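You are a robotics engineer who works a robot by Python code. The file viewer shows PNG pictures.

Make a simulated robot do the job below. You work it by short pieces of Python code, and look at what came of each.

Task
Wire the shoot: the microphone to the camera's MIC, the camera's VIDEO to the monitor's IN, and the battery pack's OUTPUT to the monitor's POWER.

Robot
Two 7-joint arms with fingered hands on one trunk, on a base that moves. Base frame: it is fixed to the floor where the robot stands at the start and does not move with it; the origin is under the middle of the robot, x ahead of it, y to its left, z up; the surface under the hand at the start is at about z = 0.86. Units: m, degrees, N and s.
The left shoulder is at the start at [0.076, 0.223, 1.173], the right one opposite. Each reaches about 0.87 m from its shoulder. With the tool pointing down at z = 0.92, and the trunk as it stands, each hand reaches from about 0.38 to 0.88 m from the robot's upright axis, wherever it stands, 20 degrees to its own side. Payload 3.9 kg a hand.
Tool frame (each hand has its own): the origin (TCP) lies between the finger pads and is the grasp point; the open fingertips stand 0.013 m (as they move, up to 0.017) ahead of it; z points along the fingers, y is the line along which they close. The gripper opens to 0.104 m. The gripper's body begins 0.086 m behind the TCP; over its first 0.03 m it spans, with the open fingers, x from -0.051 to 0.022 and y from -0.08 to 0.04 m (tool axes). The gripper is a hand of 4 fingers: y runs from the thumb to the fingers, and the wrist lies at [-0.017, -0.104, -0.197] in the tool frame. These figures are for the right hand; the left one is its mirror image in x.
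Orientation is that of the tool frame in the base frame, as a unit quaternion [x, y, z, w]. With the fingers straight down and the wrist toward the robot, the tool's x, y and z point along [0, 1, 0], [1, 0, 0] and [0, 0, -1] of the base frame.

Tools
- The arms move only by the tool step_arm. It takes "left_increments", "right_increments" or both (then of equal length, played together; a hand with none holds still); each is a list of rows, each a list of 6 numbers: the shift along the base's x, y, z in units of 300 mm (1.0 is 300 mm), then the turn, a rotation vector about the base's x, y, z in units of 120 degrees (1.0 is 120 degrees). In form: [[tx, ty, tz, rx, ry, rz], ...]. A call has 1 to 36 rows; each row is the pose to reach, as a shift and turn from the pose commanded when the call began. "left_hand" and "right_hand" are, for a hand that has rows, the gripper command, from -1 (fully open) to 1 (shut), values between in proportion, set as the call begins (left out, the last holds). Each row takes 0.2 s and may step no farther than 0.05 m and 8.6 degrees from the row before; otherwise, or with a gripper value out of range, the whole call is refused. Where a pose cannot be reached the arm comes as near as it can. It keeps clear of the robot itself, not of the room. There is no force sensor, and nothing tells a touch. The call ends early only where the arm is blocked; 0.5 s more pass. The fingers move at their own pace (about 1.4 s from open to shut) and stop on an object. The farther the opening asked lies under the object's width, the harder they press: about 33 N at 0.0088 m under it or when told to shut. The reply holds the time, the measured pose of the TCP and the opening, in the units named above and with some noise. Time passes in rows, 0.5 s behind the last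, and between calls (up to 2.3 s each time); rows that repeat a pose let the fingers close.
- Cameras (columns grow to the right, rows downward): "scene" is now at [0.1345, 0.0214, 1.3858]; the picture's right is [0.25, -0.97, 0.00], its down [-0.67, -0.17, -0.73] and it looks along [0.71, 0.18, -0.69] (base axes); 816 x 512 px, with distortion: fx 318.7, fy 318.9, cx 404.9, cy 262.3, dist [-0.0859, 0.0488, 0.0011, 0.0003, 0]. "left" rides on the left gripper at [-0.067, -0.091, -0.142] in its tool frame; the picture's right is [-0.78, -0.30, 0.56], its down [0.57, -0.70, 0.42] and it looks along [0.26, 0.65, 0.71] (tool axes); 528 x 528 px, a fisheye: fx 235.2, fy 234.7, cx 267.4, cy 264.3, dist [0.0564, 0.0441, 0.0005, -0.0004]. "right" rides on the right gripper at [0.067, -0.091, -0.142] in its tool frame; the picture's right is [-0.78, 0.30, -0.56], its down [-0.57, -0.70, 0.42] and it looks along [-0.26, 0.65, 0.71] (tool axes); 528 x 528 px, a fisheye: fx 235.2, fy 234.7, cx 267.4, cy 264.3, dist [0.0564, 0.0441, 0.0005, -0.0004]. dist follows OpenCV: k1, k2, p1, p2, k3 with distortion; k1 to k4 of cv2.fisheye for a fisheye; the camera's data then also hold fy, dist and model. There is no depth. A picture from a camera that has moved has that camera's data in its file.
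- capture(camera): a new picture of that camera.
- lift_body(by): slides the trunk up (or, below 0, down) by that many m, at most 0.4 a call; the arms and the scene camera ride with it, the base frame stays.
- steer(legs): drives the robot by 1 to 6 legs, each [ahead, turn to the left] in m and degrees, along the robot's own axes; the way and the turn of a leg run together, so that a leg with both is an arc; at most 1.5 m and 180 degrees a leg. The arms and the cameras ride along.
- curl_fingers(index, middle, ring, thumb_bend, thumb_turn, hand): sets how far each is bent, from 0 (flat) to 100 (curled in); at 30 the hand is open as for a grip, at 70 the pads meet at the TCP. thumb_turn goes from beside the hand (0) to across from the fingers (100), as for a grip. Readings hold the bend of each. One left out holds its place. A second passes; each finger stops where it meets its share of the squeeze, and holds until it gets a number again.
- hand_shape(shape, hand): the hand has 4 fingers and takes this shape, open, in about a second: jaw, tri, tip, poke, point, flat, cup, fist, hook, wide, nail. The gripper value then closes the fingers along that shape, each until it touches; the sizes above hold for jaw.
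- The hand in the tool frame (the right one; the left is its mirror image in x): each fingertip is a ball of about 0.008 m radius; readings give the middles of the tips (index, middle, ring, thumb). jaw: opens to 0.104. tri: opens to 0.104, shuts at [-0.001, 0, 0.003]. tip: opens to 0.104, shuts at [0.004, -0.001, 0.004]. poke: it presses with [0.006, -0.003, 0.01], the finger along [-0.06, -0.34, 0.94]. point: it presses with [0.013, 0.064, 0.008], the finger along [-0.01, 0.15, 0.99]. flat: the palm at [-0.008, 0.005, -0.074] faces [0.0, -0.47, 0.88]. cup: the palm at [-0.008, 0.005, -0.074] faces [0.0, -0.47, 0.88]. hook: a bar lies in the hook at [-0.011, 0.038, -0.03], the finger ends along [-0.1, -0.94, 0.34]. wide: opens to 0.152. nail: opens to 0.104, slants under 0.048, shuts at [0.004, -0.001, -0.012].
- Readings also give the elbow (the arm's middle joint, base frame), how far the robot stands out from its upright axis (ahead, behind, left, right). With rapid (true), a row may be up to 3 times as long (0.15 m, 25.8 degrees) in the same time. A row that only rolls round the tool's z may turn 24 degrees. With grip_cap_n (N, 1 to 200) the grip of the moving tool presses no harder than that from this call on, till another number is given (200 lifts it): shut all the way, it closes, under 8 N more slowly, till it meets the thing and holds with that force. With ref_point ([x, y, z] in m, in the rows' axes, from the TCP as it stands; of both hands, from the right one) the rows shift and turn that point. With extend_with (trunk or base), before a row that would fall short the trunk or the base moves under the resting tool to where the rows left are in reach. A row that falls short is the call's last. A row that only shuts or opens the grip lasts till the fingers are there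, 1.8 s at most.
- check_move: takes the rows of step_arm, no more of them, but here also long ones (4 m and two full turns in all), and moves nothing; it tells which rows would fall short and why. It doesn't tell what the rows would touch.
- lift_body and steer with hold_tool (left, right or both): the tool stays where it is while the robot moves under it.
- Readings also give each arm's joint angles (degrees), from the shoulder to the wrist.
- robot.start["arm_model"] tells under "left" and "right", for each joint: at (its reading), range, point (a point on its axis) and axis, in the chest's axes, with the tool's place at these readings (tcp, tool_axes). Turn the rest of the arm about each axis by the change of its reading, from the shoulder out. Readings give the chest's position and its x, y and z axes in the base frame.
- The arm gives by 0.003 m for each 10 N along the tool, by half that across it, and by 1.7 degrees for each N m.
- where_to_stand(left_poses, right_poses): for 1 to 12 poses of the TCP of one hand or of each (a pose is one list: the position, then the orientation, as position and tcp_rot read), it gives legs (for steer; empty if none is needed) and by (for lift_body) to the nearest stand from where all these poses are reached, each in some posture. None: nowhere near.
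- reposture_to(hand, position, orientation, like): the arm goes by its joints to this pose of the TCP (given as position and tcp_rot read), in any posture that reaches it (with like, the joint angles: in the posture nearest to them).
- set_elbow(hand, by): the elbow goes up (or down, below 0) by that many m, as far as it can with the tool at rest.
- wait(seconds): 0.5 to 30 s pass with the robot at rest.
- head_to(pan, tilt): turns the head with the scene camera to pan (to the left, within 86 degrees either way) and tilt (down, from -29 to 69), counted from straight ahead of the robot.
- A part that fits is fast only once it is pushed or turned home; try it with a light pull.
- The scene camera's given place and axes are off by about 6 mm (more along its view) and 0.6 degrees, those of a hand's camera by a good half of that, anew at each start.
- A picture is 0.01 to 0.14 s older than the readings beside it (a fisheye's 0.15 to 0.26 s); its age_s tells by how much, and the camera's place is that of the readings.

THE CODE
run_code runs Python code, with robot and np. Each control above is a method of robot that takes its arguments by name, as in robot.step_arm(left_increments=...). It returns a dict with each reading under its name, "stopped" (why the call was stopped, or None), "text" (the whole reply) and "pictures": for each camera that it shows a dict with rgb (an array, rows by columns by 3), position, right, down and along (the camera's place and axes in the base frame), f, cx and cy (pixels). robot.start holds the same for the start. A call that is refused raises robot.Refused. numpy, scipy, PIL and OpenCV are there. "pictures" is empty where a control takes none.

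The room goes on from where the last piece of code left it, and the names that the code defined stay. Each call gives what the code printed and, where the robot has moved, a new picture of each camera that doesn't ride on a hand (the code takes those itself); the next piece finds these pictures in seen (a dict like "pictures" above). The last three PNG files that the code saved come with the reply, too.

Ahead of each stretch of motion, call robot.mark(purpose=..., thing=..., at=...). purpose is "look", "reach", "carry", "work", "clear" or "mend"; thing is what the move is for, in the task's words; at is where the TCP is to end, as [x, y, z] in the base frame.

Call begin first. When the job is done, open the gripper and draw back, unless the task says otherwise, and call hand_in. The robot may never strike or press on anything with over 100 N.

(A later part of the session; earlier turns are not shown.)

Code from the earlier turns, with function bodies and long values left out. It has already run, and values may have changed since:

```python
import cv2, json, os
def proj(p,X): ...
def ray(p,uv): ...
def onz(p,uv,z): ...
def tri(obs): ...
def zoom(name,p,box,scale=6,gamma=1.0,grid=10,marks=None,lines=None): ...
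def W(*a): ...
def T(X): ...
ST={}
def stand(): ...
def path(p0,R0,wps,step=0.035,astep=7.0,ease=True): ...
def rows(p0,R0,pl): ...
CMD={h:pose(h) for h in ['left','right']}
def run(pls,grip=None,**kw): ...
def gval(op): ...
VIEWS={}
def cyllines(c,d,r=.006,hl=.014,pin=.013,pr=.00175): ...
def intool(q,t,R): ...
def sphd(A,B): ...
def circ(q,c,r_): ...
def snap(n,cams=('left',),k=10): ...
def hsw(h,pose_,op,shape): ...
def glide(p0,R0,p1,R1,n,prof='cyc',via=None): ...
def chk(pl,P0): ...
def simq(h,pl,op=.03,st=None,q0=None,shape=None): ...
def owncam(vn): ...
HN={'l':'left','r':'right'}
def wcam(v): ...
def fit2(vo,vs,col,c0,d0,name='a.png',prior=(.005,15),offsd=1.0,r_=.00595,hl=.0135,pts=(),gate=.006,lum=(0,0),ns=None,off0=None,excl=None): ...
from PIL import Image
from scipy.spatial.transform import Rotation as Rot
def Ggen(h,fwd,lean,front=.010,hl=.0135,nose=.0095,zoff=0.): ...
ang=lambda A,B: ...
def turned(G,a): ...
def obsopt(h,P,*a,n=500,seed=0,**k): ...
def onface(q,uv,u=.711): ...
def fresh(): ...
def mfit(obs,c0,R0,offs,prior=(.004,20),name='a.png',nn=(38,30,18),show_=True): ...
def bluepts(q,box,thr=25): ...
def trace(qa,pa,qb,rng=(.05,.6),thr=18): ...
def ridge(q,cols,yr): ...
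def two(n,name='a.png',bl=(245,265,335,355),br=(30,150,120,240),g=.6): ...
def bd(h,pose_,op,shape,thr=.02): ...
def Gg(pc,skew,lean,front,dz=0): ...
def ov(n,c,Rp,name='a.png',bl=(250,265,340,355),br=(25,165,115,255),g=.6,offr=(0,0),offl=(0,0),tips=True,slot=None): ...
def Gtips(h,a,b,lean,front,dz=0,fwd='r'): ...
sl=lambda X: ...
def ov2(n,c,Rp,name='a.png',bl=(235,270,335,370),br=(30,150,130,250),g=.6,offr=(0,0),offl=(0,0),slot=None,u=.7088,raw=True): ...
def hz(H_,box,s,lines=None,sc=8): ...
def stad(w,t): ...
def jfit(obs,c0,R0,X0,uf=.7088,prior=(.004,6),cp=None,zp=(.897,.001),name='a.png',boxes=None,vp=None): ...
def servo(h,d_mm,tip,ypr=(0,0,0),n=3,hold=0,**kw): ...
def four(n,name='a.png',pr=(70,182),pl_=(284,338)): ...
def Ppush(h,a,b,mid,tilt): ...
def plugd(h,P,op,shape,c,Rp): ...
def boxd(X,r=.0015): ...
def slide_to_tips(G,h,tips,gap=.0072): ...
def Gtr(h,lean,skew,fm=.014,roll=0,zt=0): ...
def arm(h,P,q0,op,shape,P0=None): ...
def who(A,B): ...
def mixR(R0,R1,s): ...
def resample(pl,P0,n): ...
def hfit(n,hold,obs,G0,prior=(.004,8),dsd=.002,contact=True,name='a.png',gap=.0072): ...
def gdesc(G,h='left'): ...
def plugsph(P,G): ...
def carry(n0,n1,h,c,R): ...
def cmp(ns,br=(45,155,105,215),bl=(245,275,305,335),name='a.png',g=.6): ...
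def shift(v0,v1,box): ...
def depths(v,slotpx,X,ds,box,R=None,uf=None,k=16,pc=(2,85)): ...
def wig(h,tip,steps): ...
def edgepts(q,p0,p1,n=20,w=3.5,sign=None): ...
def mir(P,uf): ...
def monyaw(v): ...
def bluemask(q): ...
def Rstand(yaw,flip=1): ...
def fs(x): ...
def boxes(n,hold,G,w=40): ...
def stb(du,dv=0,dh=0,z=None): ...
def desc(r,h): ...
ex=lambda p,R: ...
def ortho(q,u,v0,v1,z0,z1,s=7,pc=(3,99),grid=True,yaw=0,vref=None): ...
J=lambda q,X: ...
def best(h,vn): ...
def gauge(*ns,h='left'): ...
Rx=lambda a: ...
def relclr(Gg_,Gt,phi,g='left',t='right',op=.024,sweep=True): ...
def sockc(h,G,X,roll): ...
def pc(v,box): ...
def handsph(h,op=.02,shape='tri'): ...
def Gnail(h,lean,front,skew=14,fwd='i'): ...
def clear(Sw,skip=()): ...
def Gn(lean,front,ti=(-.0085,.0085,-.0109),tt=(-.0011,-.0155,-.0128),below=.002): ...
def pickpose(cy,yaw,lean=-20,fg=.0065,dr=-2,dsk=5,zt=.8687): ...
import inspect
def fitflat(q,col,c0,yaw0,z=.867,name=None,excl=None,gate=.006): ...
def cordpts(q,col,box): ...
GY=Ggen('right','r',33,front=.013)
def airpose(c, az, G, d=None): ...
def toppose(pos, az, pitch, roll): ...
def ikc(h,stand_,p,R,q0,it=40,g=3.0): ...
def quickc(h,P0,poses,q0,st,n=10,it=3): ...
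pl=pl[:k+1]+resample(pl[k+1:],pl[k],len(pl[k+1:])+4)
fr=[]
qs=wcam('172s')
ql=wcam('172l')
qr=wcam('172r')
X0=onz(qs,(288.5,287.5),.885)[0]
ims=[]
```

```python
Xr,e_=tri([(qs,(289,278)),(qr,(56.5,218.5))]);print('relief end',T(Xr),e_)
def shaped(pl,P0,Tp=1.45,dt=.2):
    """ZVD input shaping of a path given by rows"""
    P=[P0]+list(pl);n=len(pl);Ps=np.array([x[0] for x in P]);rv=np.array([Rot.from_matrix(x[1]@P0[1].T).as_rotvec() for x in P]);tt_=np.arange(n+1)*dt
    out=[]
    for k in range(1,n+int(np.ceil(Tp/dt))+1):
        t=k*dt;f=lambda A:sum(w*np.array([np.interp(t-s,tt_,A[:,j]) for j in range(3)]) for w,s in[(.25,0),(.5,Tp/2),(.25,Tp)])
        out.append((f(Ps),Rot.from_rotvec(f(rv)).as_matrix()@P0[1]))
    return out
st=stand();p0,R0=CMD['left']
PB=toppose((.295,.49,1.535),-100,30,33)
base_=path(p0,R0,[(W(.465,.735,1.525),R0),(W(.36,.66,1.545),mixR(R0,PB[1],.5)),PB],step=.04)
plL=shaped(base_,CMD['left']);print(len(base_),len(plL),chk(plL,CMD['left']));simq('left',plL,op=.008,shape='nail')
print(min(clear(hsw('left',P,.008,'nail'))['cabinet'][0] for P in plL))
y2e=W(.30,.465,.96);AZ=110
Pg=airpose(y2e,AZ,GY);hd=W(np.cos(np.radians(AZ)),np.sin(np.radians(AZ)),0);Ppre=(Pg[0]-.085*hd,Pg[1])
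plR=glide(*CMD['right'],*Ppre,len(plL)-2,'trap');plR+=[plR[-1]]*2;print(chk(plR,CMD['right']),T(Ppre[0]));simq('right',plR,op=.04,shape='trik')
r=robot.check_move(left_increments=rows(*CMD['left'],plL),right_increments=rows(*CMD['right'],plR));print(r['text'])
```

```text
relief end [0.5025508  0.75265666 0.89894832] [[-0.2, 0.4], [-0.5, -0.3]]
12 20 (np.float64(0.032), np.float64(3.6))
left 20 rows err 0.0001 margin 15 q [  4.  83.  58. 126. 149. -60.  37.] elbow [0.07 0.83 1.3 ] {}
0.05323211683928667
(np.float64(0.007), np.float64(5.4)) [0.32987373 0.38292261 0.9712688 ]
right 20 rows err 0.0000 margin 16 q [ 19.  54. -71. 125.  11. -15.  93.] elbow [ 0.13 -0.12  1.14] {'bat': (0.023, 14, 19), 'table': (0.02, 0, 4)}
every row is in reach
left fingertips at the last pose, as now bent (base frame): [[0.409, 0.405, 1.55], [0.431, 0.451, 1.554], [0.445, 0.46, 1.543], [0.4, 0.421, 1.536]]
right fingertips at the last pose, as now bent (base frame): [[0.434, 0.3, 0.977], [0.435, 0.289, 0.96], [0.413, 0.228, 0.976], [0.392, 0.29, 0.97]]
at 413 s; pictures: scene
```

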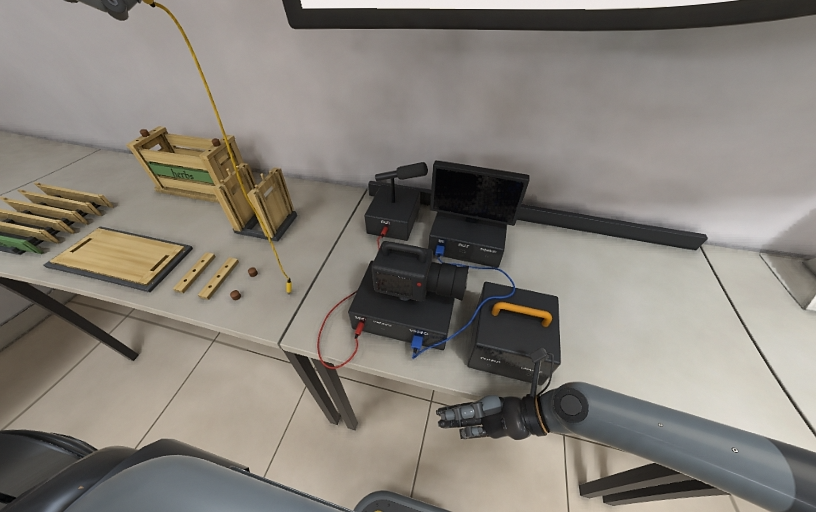

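```python
PB=toppose((.278,.49,1.535),-102,30,33)
base_=path(p0,R0,[(W(.465,.735,1.525),R0),(W(.35,.66,1.545),mixR(R0,PB[1],.5)),PB],step=.04)
plL=shaped(base_,CMD['left']);simq('left',plL,op=.008,shape='nail')
y2e=W(.283,.465,.96);Pg=airpose(y2e,AZ,GY);Ppre=(Pg[0]-.085*hd,Pg[1])
plR=[CMD['right']]*2+glide(*CMD['right'],*Ppre,len(plL)-3,'trap');plR+=[plR[-1]];print(chk(plR,CMD['right']));simq('right',plR,op=.04,shape='trik')
robot.mark(purpose='reach',thing="the power lead's hanging plug",at=Pg[0].round(4).tolist())
run({'left':plL,'right':plR},{'right':gval(.04)})
```

```text
left 20 rows err 0.0001 margin 15 q [  7.  80.  59. 127. 149. -62.  39.] elbow [0.07 0.83 1.29] {}
(np.float64(0.007), np.float64(5.7))
right 20 rows err 0.0001 margin 15 q [ 16.  55. -71. 127.   8. -16.  94.] elbow [ 0.12 -0.12  1.13] {'table': (0.019, 0, 4)}
left t 417.3 uvz [0.2759 0.4884 1.5345] err mm [-2.1 -1.6 -0.5] rot err [ 0.03 -0.17  0.32] open 0.0043 q [5.4, 80.6, 59.9, 127.6, 149.5, -61.4, 38.4] elbow [0.07 0.83 1.29] chest z 1.3131
right t 417.3 uvz [0.3127 0.3834 0.9719] err mm [-0.2  0.5  0.6] rot err [ 0.05 -0.26 -0.13] open 0.0377 q [14.9, 54.2, -70.0, 127.1, 9.1, -16.0, 92.3] elbow [ 0.11 -0.12  1.13] chest z 1.3131
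["left joints allow a turn about the tool's z of: [140.0, -120.0]", "right joints allow a turn about the tool's z of: [120.0, -360.0]"]
at 417 s; pictures: scene
```

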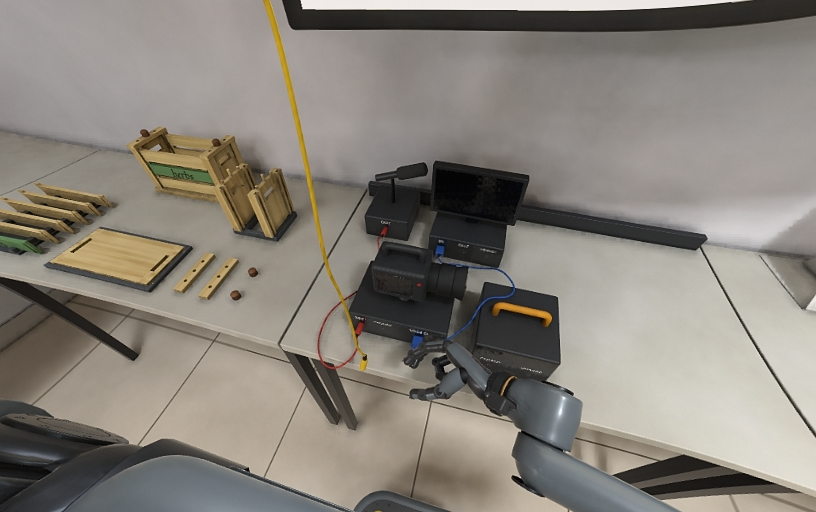

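```python
snap('173',('scene','right','left'),8)
qs=wcam('173s');qr=wcam('173r')
X0=onz(qs,(363.5,362),.95)[0];print(T(X0),proj(qr,X0))
ims=[]
for q in(qs,qr):
    u,v=proj(q,X0)[0].astype(int);ims.append(zoom(None,q,(u-40,v-40,u+40,v+40),10,.7,grid=10,marks=proj(q,X0)))
Image.fromarray(np.hstack(ims)).save('a.png');zoom('b.png',qr,(0,0,528,528),2,.7)
```

```text
[0.32415218 0.48346468 0.95      ] [[212.23389874 286.96170615]]
at 418 s; pictures: a.png, b.png
```

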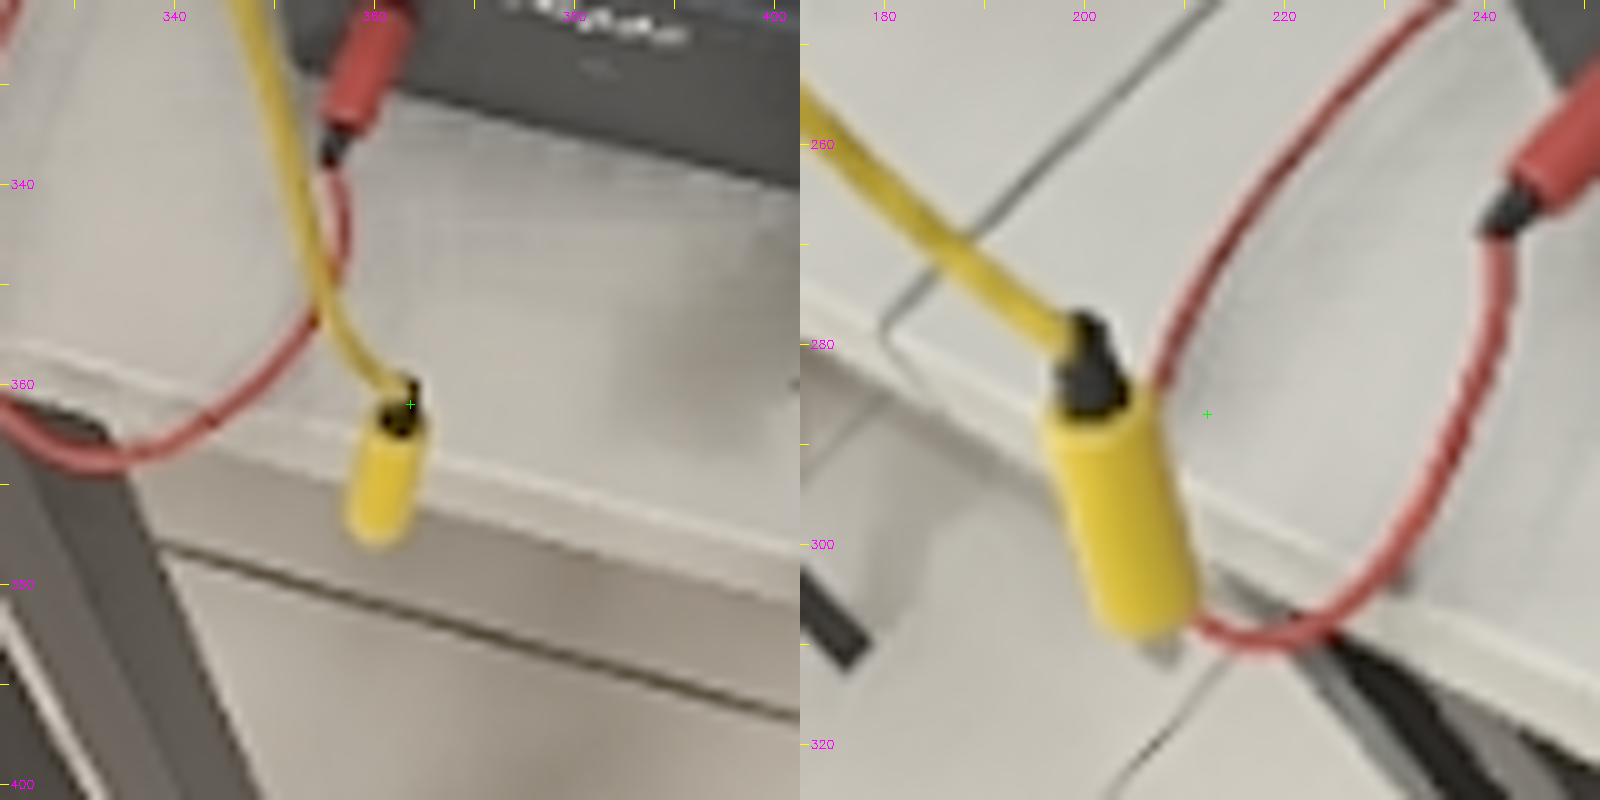

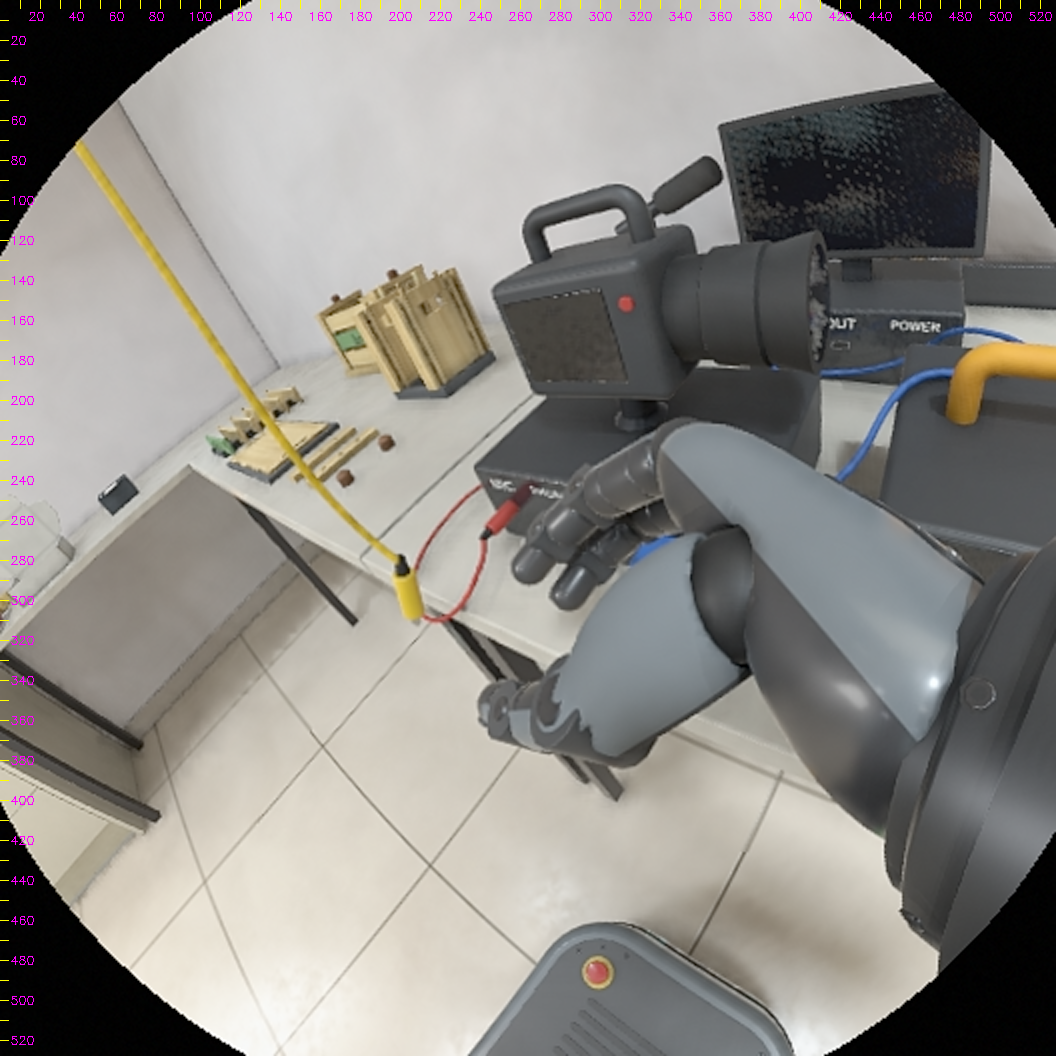

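```python
Xc,e_=tri([(qs,(361,369.5)),(qr,(204,296.5))]);Xa,e2=tri([(qs,(363,361)),(qr,(200,279))]);print(T(Xc),e_,T(Xa),e2)
d0=(Xc-Xa)/np.linalg.norm(Xc-Xa);print(T(d0),np.linalg.norm(Xc-Xa))
t_,R_=best('right','173r')
cR,dR=fit2('173r',['173s'],'yellow',R_.T@(Xc-t_),R_.T@d0,pts=[(1,0,np.array([361,369.5]))][:0])
snap('174',('scene','right'),4)
print(np.abs(VIEWS['174r']['rgbf'][270:320,180:220]-VIEWS['173r']['rgbf'][270:320,180:220]).mean())
```

```text
[0.30976112 0.48319221 0.94941014] [[0.1, -0.3], [-0.2, 0.4]] [0.31746981 0.4797595  0.97090729] [[0.0, -0.1], [-0.0, 0.1]]
[-0.3337955   0.14864026 -0.93085264] 0.02309404843820647
c [0.0338 0.0284 0.0845] d [-0.657 -0.209  0.724] off [2.4 0.7] | world c [0.3089 0.4773 0.9544] d [-0.28   0.163 -0.946]
0.5108132
at 418 s; pictures: a.png
```

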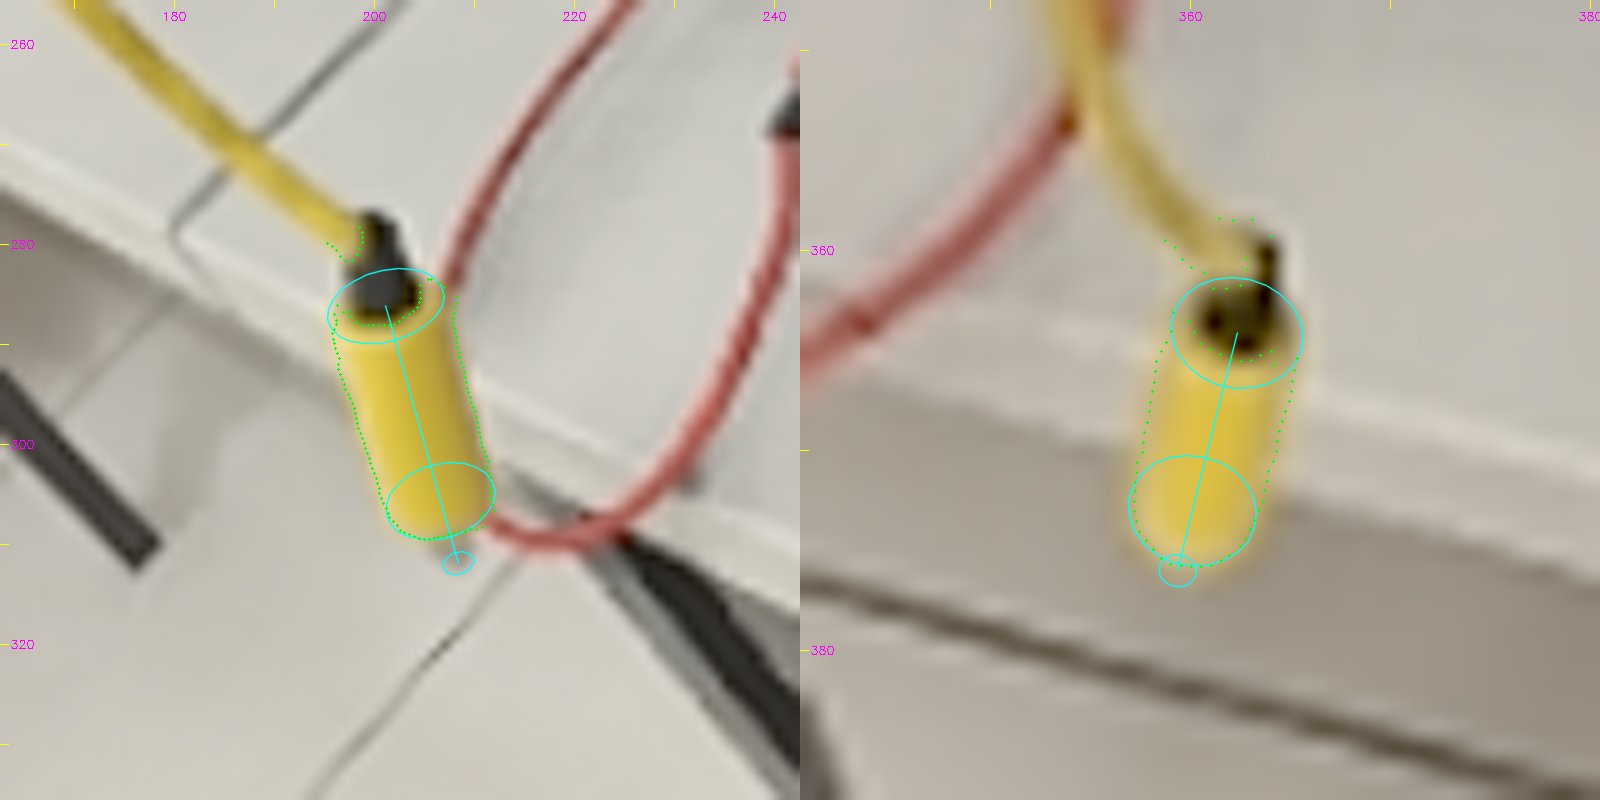

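```python
y2c=W(.3092,.480,.952);y2d=W(-.30,.155,-.94);y2d/=np.linalg.norm(y2d)
Pg=airpose(y2c,AZ,GY,y2d);Rp=Pg[1]@GY['Rp'];P1=(Pg[0]+.028*Rp[:,2],Pg[1])
pl=glide(*CMD['right'],*P1,6,'trap');print(chk(pl,CMD['right']));S_,q_=simq('right',pl+[Pg],op=.04,shape='trik')
blue=np.array([np.r_[W(*x),.004] for x in[(.395,.402,.898),(.378,.40,.895),(.385,.385,.905),(.41,.36,.925),(.44,.33,.95),(.48,.30,.97)]]);red=np.array([np.r_[W(*x),.004] for x in[(.40,.523,.898),(.38,.52,.895),(.35,.52,.89),(.325,.54,.88)]])
print(min(sphd(s,blue) for s in S_),min(sphd(s,red) for s in S_))
run({'right':pl})
```

```text
(np.float64(0.019), np.float64(5.5))
right 7 rows err 0.0000 margin 18 q [ 20.  37. -74. 115.  21. -17.  99.] elbow [ 0.15 -0.05  1.09] {}
0.023925537523606825 0.05403657665084581
right t 419.8 uvz [0.32   0.4501 0.9566] err mm [-0.9  0.1  1.3] rot err [-0.1  -0.11  0.21] open 0.0377 q [21.6, 41.9, -74.5, 116.0, 23.7, -13.4, 98.0] elbow [ 0.15 -0.07  1.1 ] chest z 1.3131
["right joints allow a turn about the tool's z of: [170.0, -360.0]"]
at 420 s; pictures: scene
```

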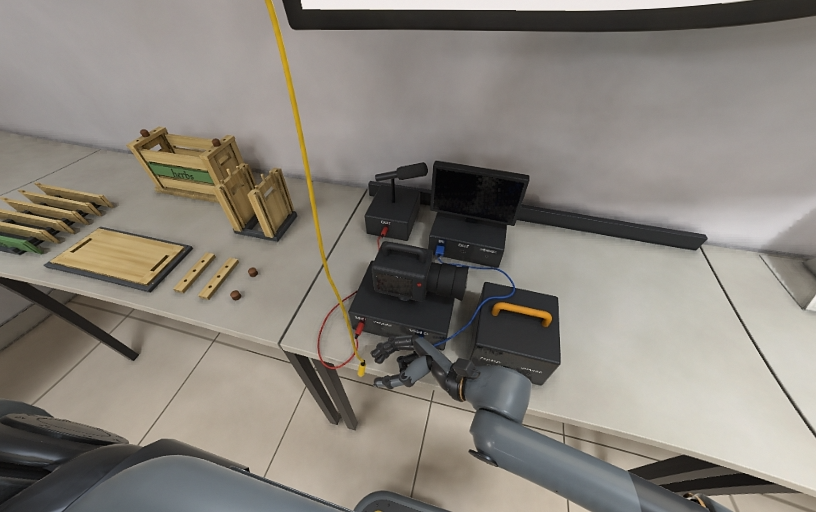

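```python
snap('175',('scene','right'),8)
t_,R_=best('right','175r')
cR,dR=fit2('175r',['173r','175s'],'yellow',R_.T@(y2c-t_),R_.T@y2d,offsd=.7)
print(GY['c'],GY['Rp'][:,0])
```

```text
c [0.0066 0.0026 0.0328] d [-0.836  0.007  0.549] off [-0.  -0.7  0.4 -0.2] | world c [0.3105 0.4821 0.9512] d [-0.294  0.161 -0.942]
Traceback (most recent call last):
  File "code422", line 3, in <module>
    cR,dR=fit2('175r',['173r','175s'],'yellow',R_.T@(y2c-t_),R_.T@y2d,offsd=.7)
          ~~~~^^^^^^^^^^^^^^^^^^^^^^^^^^^^^^^^^^^^^^^^^^^^^^^^^^^^^^^^^^^^^^^^^
  File "code80", line 34, in fit2
    if name: Image.fromarray(np.hstack(ims)).save(name)
                             ~~~~~~~~~^^^^^
ValueError: all the input array dimensions except for the concatenation axis must match exactly, but along dimension 0, the array at index 0 has size 560 and the array at index 2 has size 600
at 420 s; pictures: none, as the robot has not moved
```

```python
src=inspect.getsource(fit2).replace("np.hstack(ims)","np.hstack([i_[:min(len(j_) for j_ in ims)] for i_ in ims])");exec(src)
GY=Ggen('right','r',35,front=.012);GY['c']=GY['c']+[0,-.0008,0];print(GY['c'],GY['Rp'][:,0])
y2c=W(.3105,.4821,.9512);y2d=W(-.294,.161,-.942);y2d/=np.linalg.norm(y2d)
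Pg=airpose(y2c,AZ,GY,y2d);off=CMD['right'][0]-best('right','175r')[0];print(T(off))
pl=glide(*CMD['right'],Pg[0]+off,Pg[1],5,'trap')
run({'right':pl},{'right':gval(.024)})
snap('176',('scene','right'),8)
t_,R_=best('right','176r');print(ST['right_fingertips'])
cR,dR=fit2('176r',['175r','173r'],'yellow',R_.T@(y2c-t_),R_.T@y2d,offsd=.7)
```

```text
[-0.00704717 -0.0008      0.00764413] [-0.81915204  0.          0.57357644]
[ 0.00048326 -0.0003645  -0.00069293]
right t 421.2 uvz [0.3137 0.4779 0.9607] err mm [-1.6 -0.4  1.4] rot err [0.03 0.13 0.21] open 0.0234 q [22.6, 37.3, -75.4, 114.7, 18.4, -17.4, 101.8] elbow [ 0.15 -0.05  1.09] chest z 1.3132
["right joints allow a turn about the tool's z of: [130.0, -360.0]"]
[[0.0089, 0.02, 0.0036], [-0.0108, 0.0204, 0.0045], [-0.0304, -0.0079, -0.054], [-0.0002, -0.0214, 0.0029]]
c [-0.0005 -0.0004  0.0055] d [-0.78   0.063  0.623] off [-5.1 -4.8 -2.5 -5.9] | world c [0.3121 0.4828 0.9575] d [-0.254  0.24  -0.937]
at 421 s; pictures: scene, a.png
```

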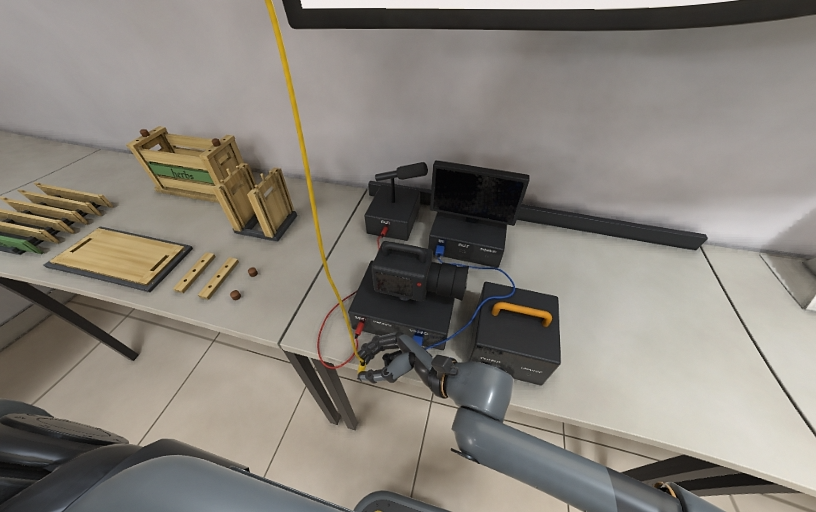

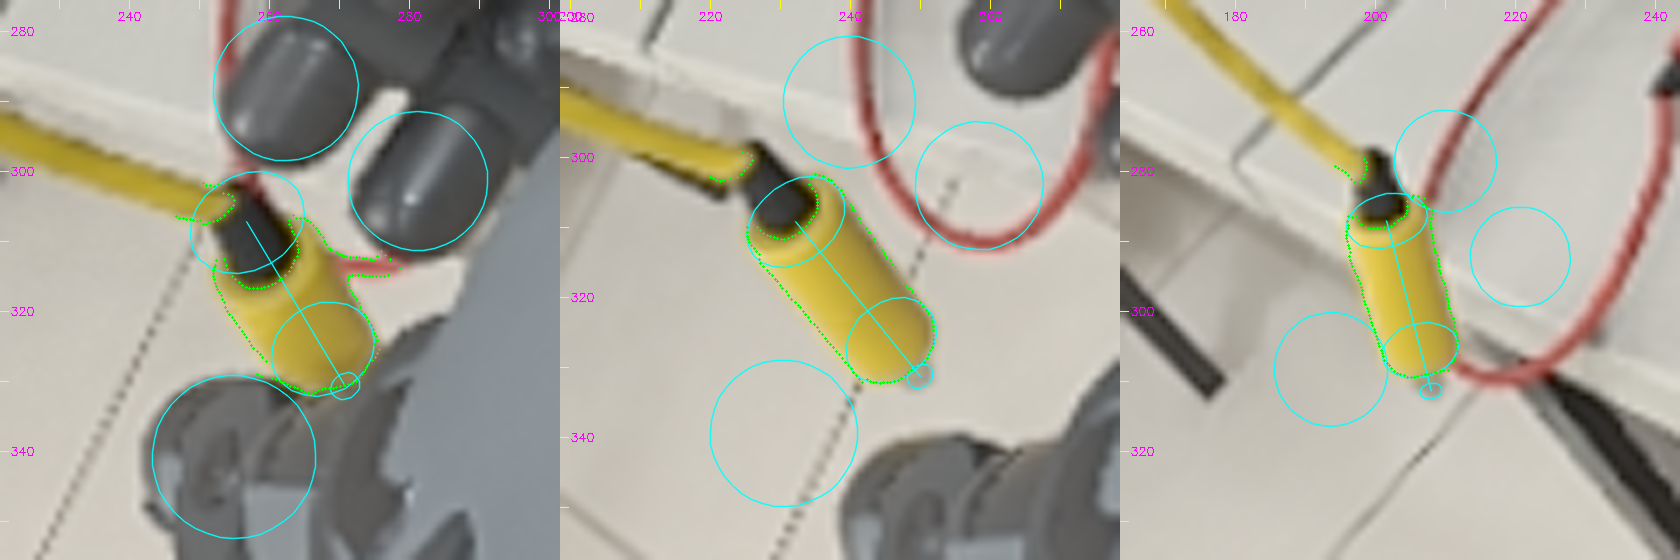

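```python
def ovl(vn,cs,name='a.png',n=35,s=11,tips=True):
    q=owncam(vn);h=HN[vn[-1]];u,v=proj(q,cs[0][0])[0].astype(int);ims=[]
    for c_,d_ in cs:
        L=[proj(q,l) for l in cyllines(np.array(c_),np.array(d_),hl=.0135,pin=.0095)]+[proj(q,np.array([c_-.0135*d_,c_-.0235*d_]))]
        if tips: L+=[circ(q,np.array(f),.008) for k_,f in enumerate(VIEWS[vn]['ST'][h+'_fingertips']) if k_!=2]
        ims.append(zoom(None,q,(u-n,v-n,u+n,v+n),s,.65,lines=L))
    Image.fromarray(np.hstack(ims)).save(name)
c_p=R_.T@(y2c-t_);d_p=R_.T@y2d;print(c_p,d_p)
ovl('176r',[(c_p,d_p),(GY['c'],GY['Rp'][:,0])])
```

```text
[-0.00661162 -0.00059965  0.00772004] [-0.81943937  0.00153678  0.57316382]
at 421 s; pictures: a.png
```

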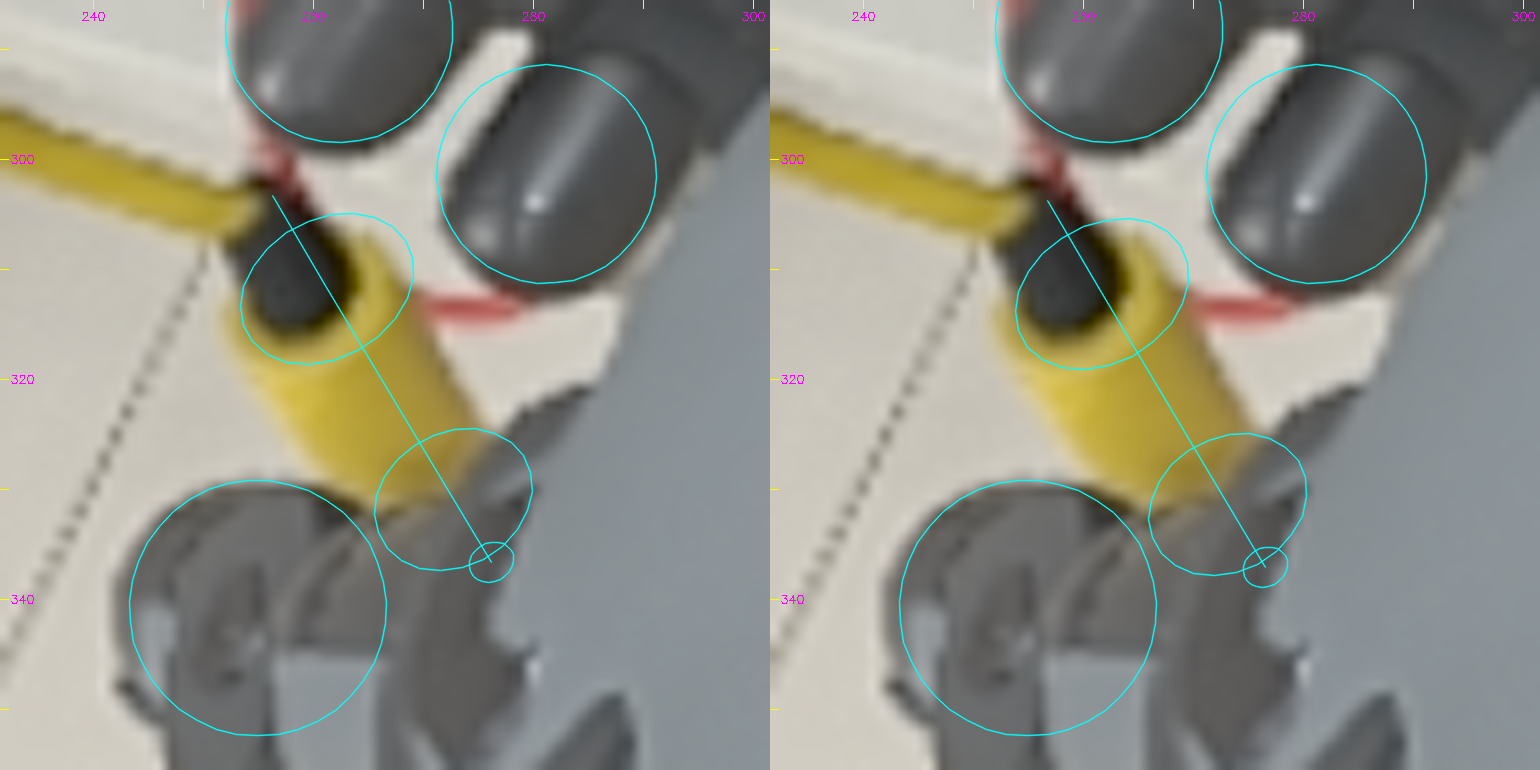

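```python
def ex_(i,P,nr):
    if i==0: return (P[:,1]>326)|((P[:,0]>270)&(P[:,1]<318))|(P[:,1]<306)|((np.hypot(P[:,0]-258.5,P[:,1]-311)<6.3))
    if i==1: return (np.hypot(P[:,0]-230,P[:,1]-305)<6.8)|(P[:,0]<225)
    if i==2: return (np.hypot(P[:,0]-200,P[:,1]-282)<6.5)
    return np.zeros(len(P),bool)
cR,dR=fit2('176r',['175r','173r'],'yellow',c_p+[.0012,-.0005,.001],d_p,offsd=.5,excl=ex_,gate=.003)
e=cR-GY['c'];print('err along,lat,up mm',(e@GY['Rp']*1e3).round(1))
```

```text
c [-0.0036 -0.0018  0.0065] d [-0.831 -0.022  0.556] off [-2.5 -0.6 -1.7 -2.2] | world c [0.3102 0.4819 0.9546] d [-0.309  0.134 -0.942]
err along,lat,up mm [-3.4 -1.  -1. ]
at 421 s; pictures: a.png
```

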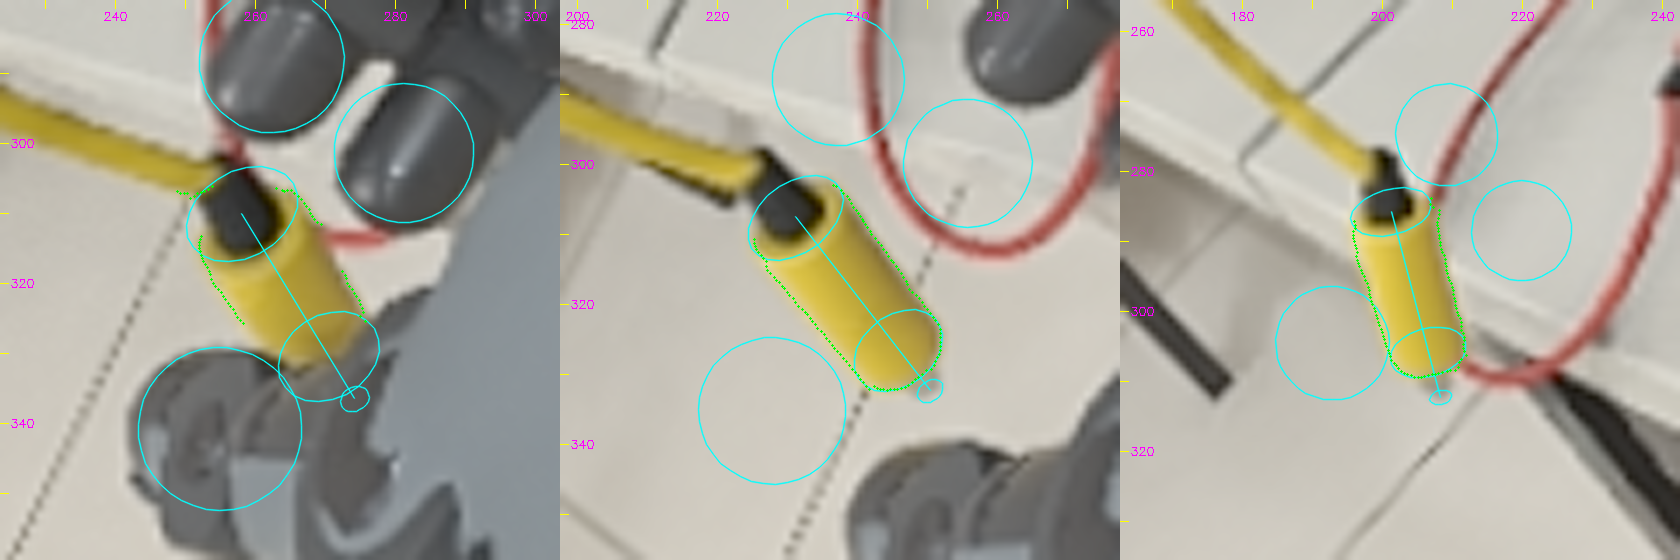

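```python
snap('177',('scene',),20)
q=intool(wcam('177s'),t_,R_);qo=owncam('176r')
rr=ray(qo,(259.4,312.3))[0];ims=[]
for D in(.174,.179,.184):
    c_=qo['position']+D*rr+.0135*d_p;u,v=proj(q,c_)[0].astype(int)
    L=[proj(q,l) for l in cyllines(c_,d_p,hl=.0135,pin=.0095)]+[circ(q,np.array(f),.008) for k_,f in enumerate(VIEWS['176r']['ST']['right_fingertips']) if k_!=2]
    ims.append(zoom(None,q,(350,345,385,390),15,.6,lines=L));print(D,((c_-GY['c'])@GY['Rp']*1e3).round(1))
Image.fromarray(np.hstack(ims)).save('a.png');zoom('b.png',q,(350,345,385,390),20,.6)
```

```text
0.174 [ 2.7  1.5 -3.4]
0.179 [ 6.5  3.9 -5.7]
0.184 [10.2  6.3 -7.9]
at 421 s; pictures: a.png, b.png
```

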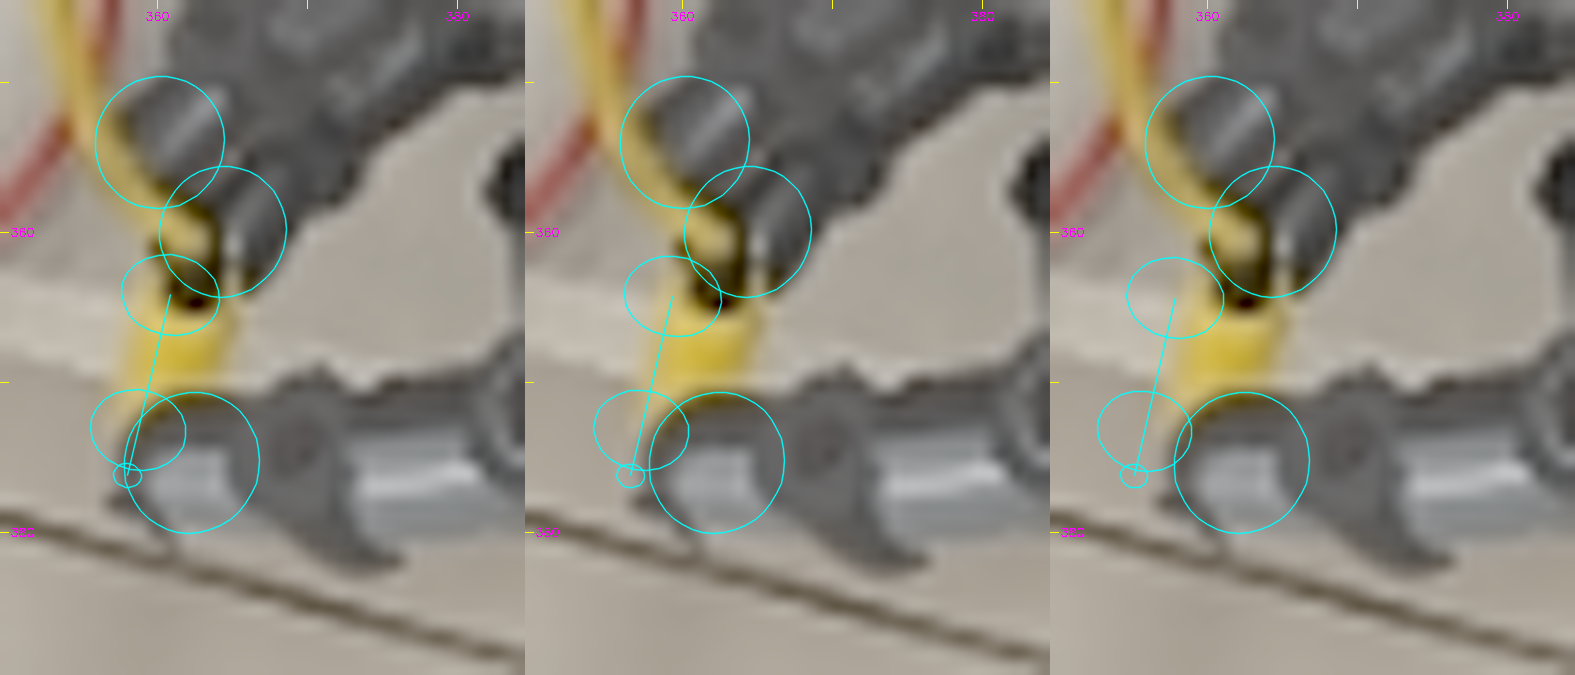

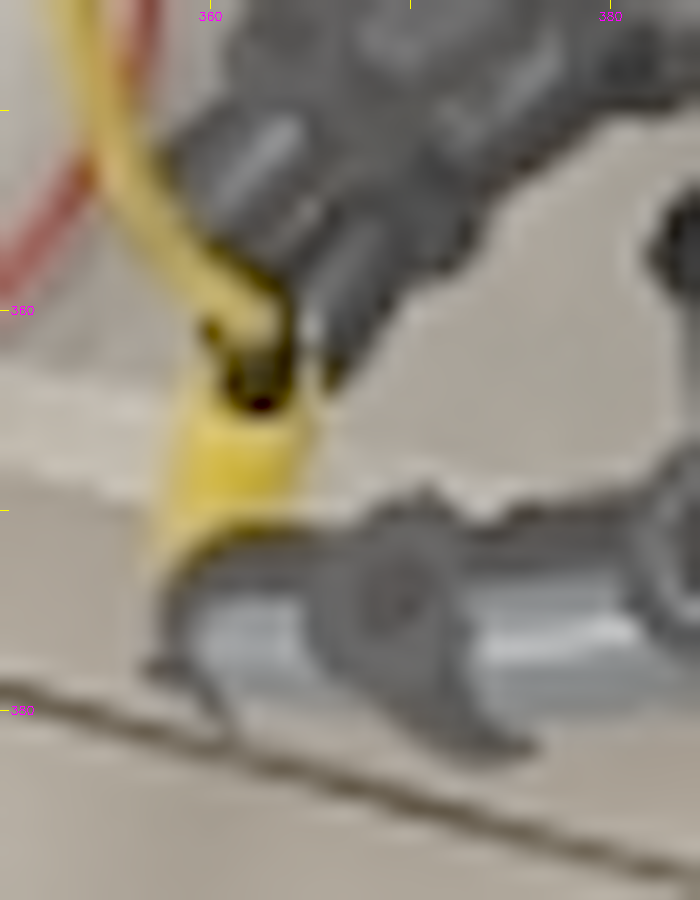

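```python
p,R=CMD['right'];Rp=R@GY['Rp'];P2=(p-.0021*Rp[:,2]-.0004*Rp[:,0],R)
run({'right':[P2]*5},{'right':1},grip_cap_n=7)
print(ST['right_fingertips'],ST['right_bend'])
snap('178',('scene','right'),8)
ovl('178r',[(GY['c'],GY['Rp'][:,0])],s=12)
zoom('b.png',VIEWS['178s'],(345,340,390,390),18,.6)
```

```text
right t 422.6 uvz [0.3137 0.479  0.96  ] err mm [-1.2 -1.2 -0.2] rot err [0.03 0.13 0.21] open 0.0066 q [22.5, 36.9, -75.3, 114.7, 18.3, -17.8, 101.8] elbow [ 0.16 -0.05  1.09] chest z 1.3132
["right joints allow a turn about the tool's z of: [130.0, -360.0]"]
[[0.0079, 0.0126, 0.0041], [-0.0104, 0.011, 0.0038], [-0.0303, -0.0071, -0.056], [0.0008, -0.0106, 0.0031]] [68.0, 67.0, 97.0, 67.0, 100.0]
at 424 s; pictures: scene, a.png, b.png
```

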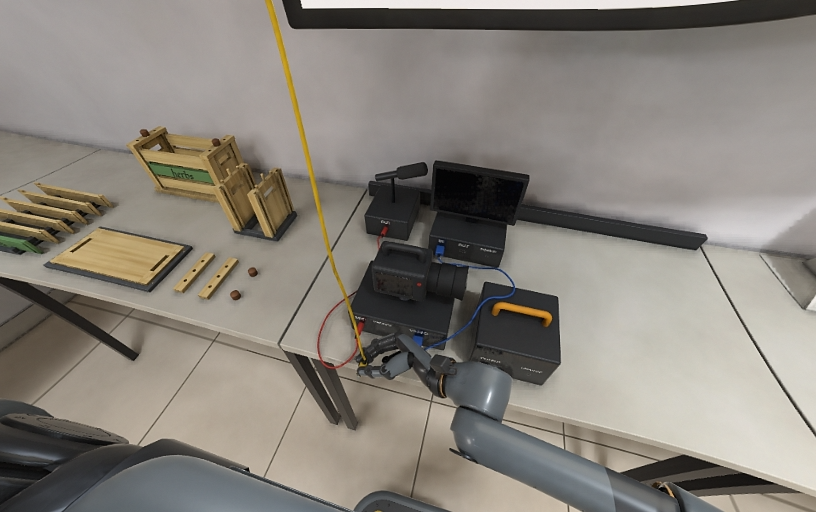

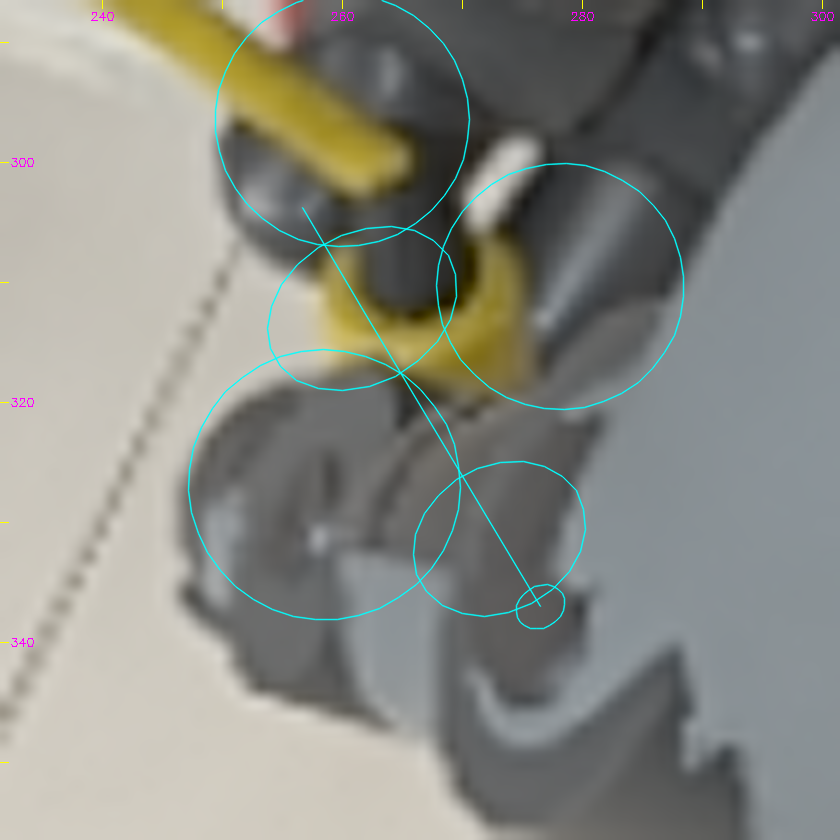

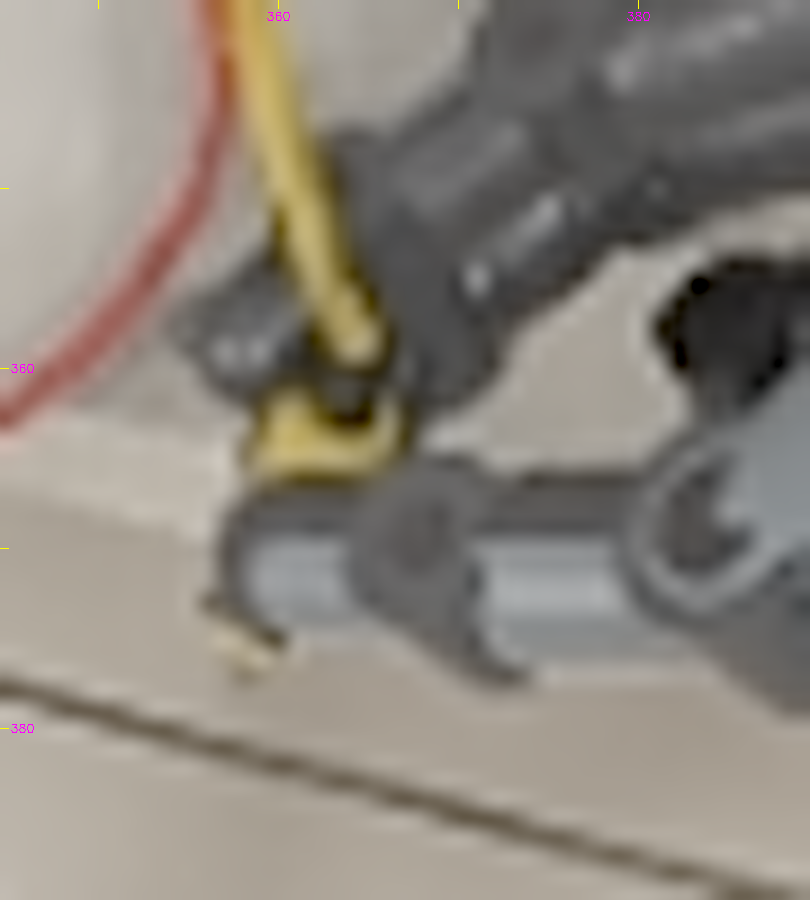

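```python
t_,R_=best('right','178r');qo=owncam('178r');q=intool(wcam('178s'),t_,R_)
Xr_,e1=tri([(qo,(266.3,310.5)),(q,(363,363.3))]);Xe_,e2=tri([(qo,(265,300)),(q,(364.3,358.5))]);print(Xr_,e1,Xe_,e2,(Xr_-Xe_)/np.linalg.norm(Xr_-Xe_),np.linalg.norm(Xr_-Xe_))
ims=[];ims2=[]
for ln,sk in[(35,0),(45,-5),(55,-10),(65,-10)]:
    d_=np.array([-np.cos(np.radians(ln)),np.sin(np.radians(sk)),np.sin(np.radians(ln))]);d_/=np.linalg.norm(d_);c_=Xr_+.0135*d_
    f=lambda q_:[proj(q_,l) for l in cyllines(c_,d_,hl=.0135,pin=.0095)]+[proj(q_,np.array([c_-.0135*d_,c_-.0235*d_]))]
    ims.append(zoom(None,qo,(245,290,295,340),8,.55,lines=f(qo)));ims2.append(zoom(None,q,(350,354,375,379),16,.6,lines=f(q)));print(ln,c_.round(4))
Image.fromarray(np.vstack([np.hstack(ims),np.hstack(ims2)])).save('a.png')
```

```text
[ 0.00101736  0.00241612 -0.00019332] [[0.0, 0.0], [-0.0, -0.0]] [ 0.00765422  0.00593902 -0.00601001] [[-0.0, -0.6], [-0.0, 0.2]] [-0.69845207 -0.37074392  0.61213859] 0.009502245781686743
35 [-0.01    0.0024  0.0075]
45 [-0.0085  0.0012  0.0093]
55 [-0.0066  0.0001  0.0107]
65 [-0.0046  0.0001  0.0119]
at 424 s; pictures: a.png
```

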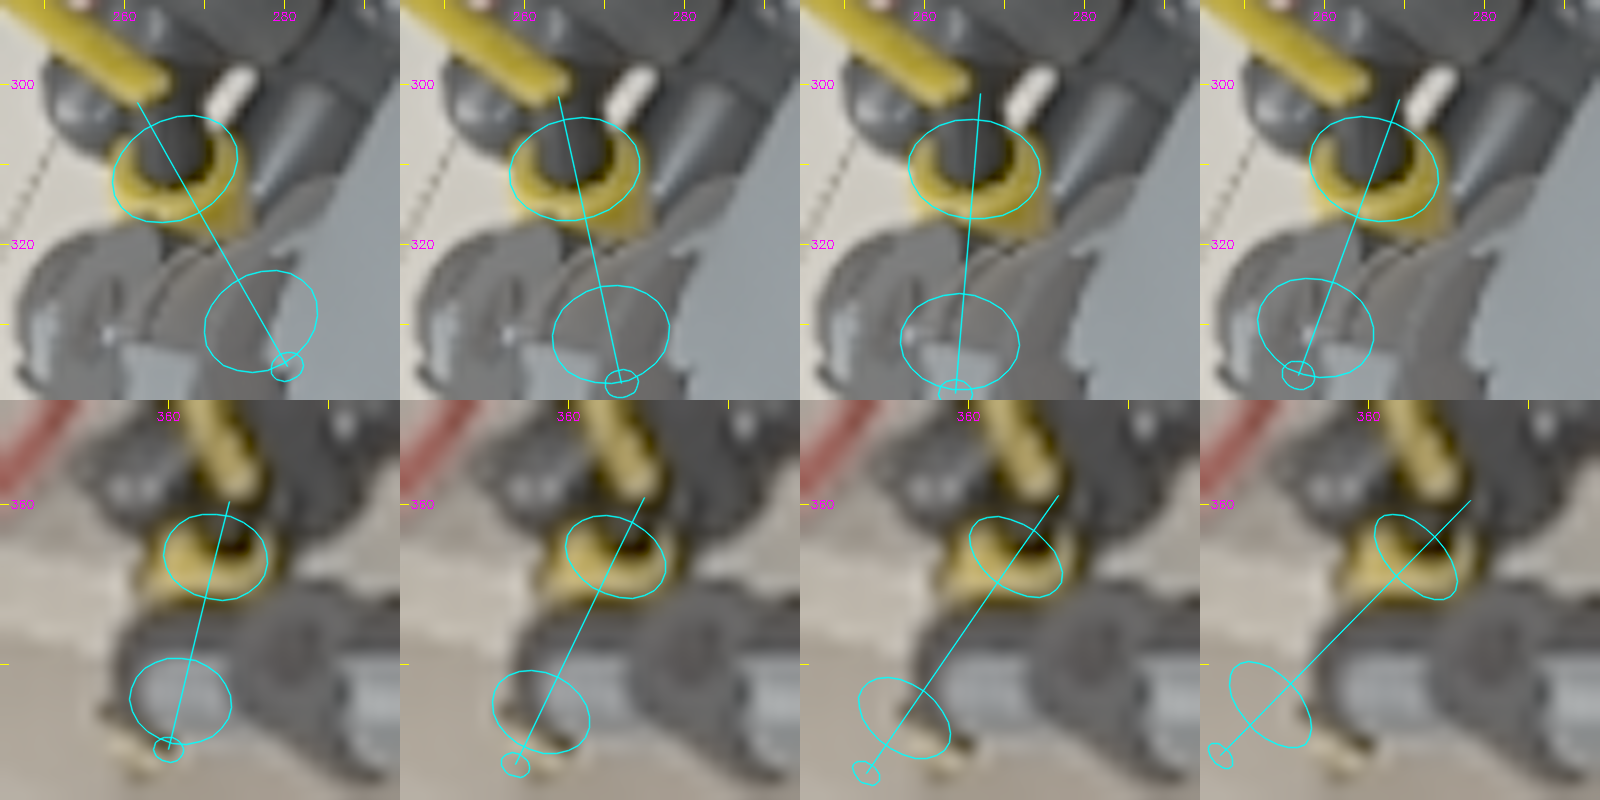

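```python
run({'right':[CMD['right']]*3},{'right':1},grip_cap_n=24)
print(ST['right_fingertips'],ST['right_bend'])
snap('179',('scene','right'),8)
a_=np.hstack([zoom(None,VIEWS[n+'r'],(240,285,295,340),9,.55) for n in('178','179')]);b_=np.hstack([zoom(None,VIEWS[n+'s'],(347,350,380,383),15,.6) for n in('178','179')])
Image.fromarray(np.vstack([a_,b_])).save('a.png')
```

```text
right t 425.0 uvz [0.3137 0.479  0.96  ] err mm [-1.2 -1.2 -0.2] rot err [0.03 0.13 0.21] open 0.0043 q [22.5, 36.9, -75.3, 114.7, 18.3, -17.8, 101.8] elbow [ 0.16 -0.05  1.09] chest z 1.3132
["right joints allow a turn about the tool's z of: [130.0, -360.0]"]
[[0.0085, 0.0094, 0.0028], [-0.0112, 0.0103, 0.0043], [-0.0298, -0.0044, -0.0631], [0.0012, -0.0099, 0.0024]] [70.0, 68.0, 100.0, 69.0, 100.0]
at 426 s; pictures: scene, a.png
```

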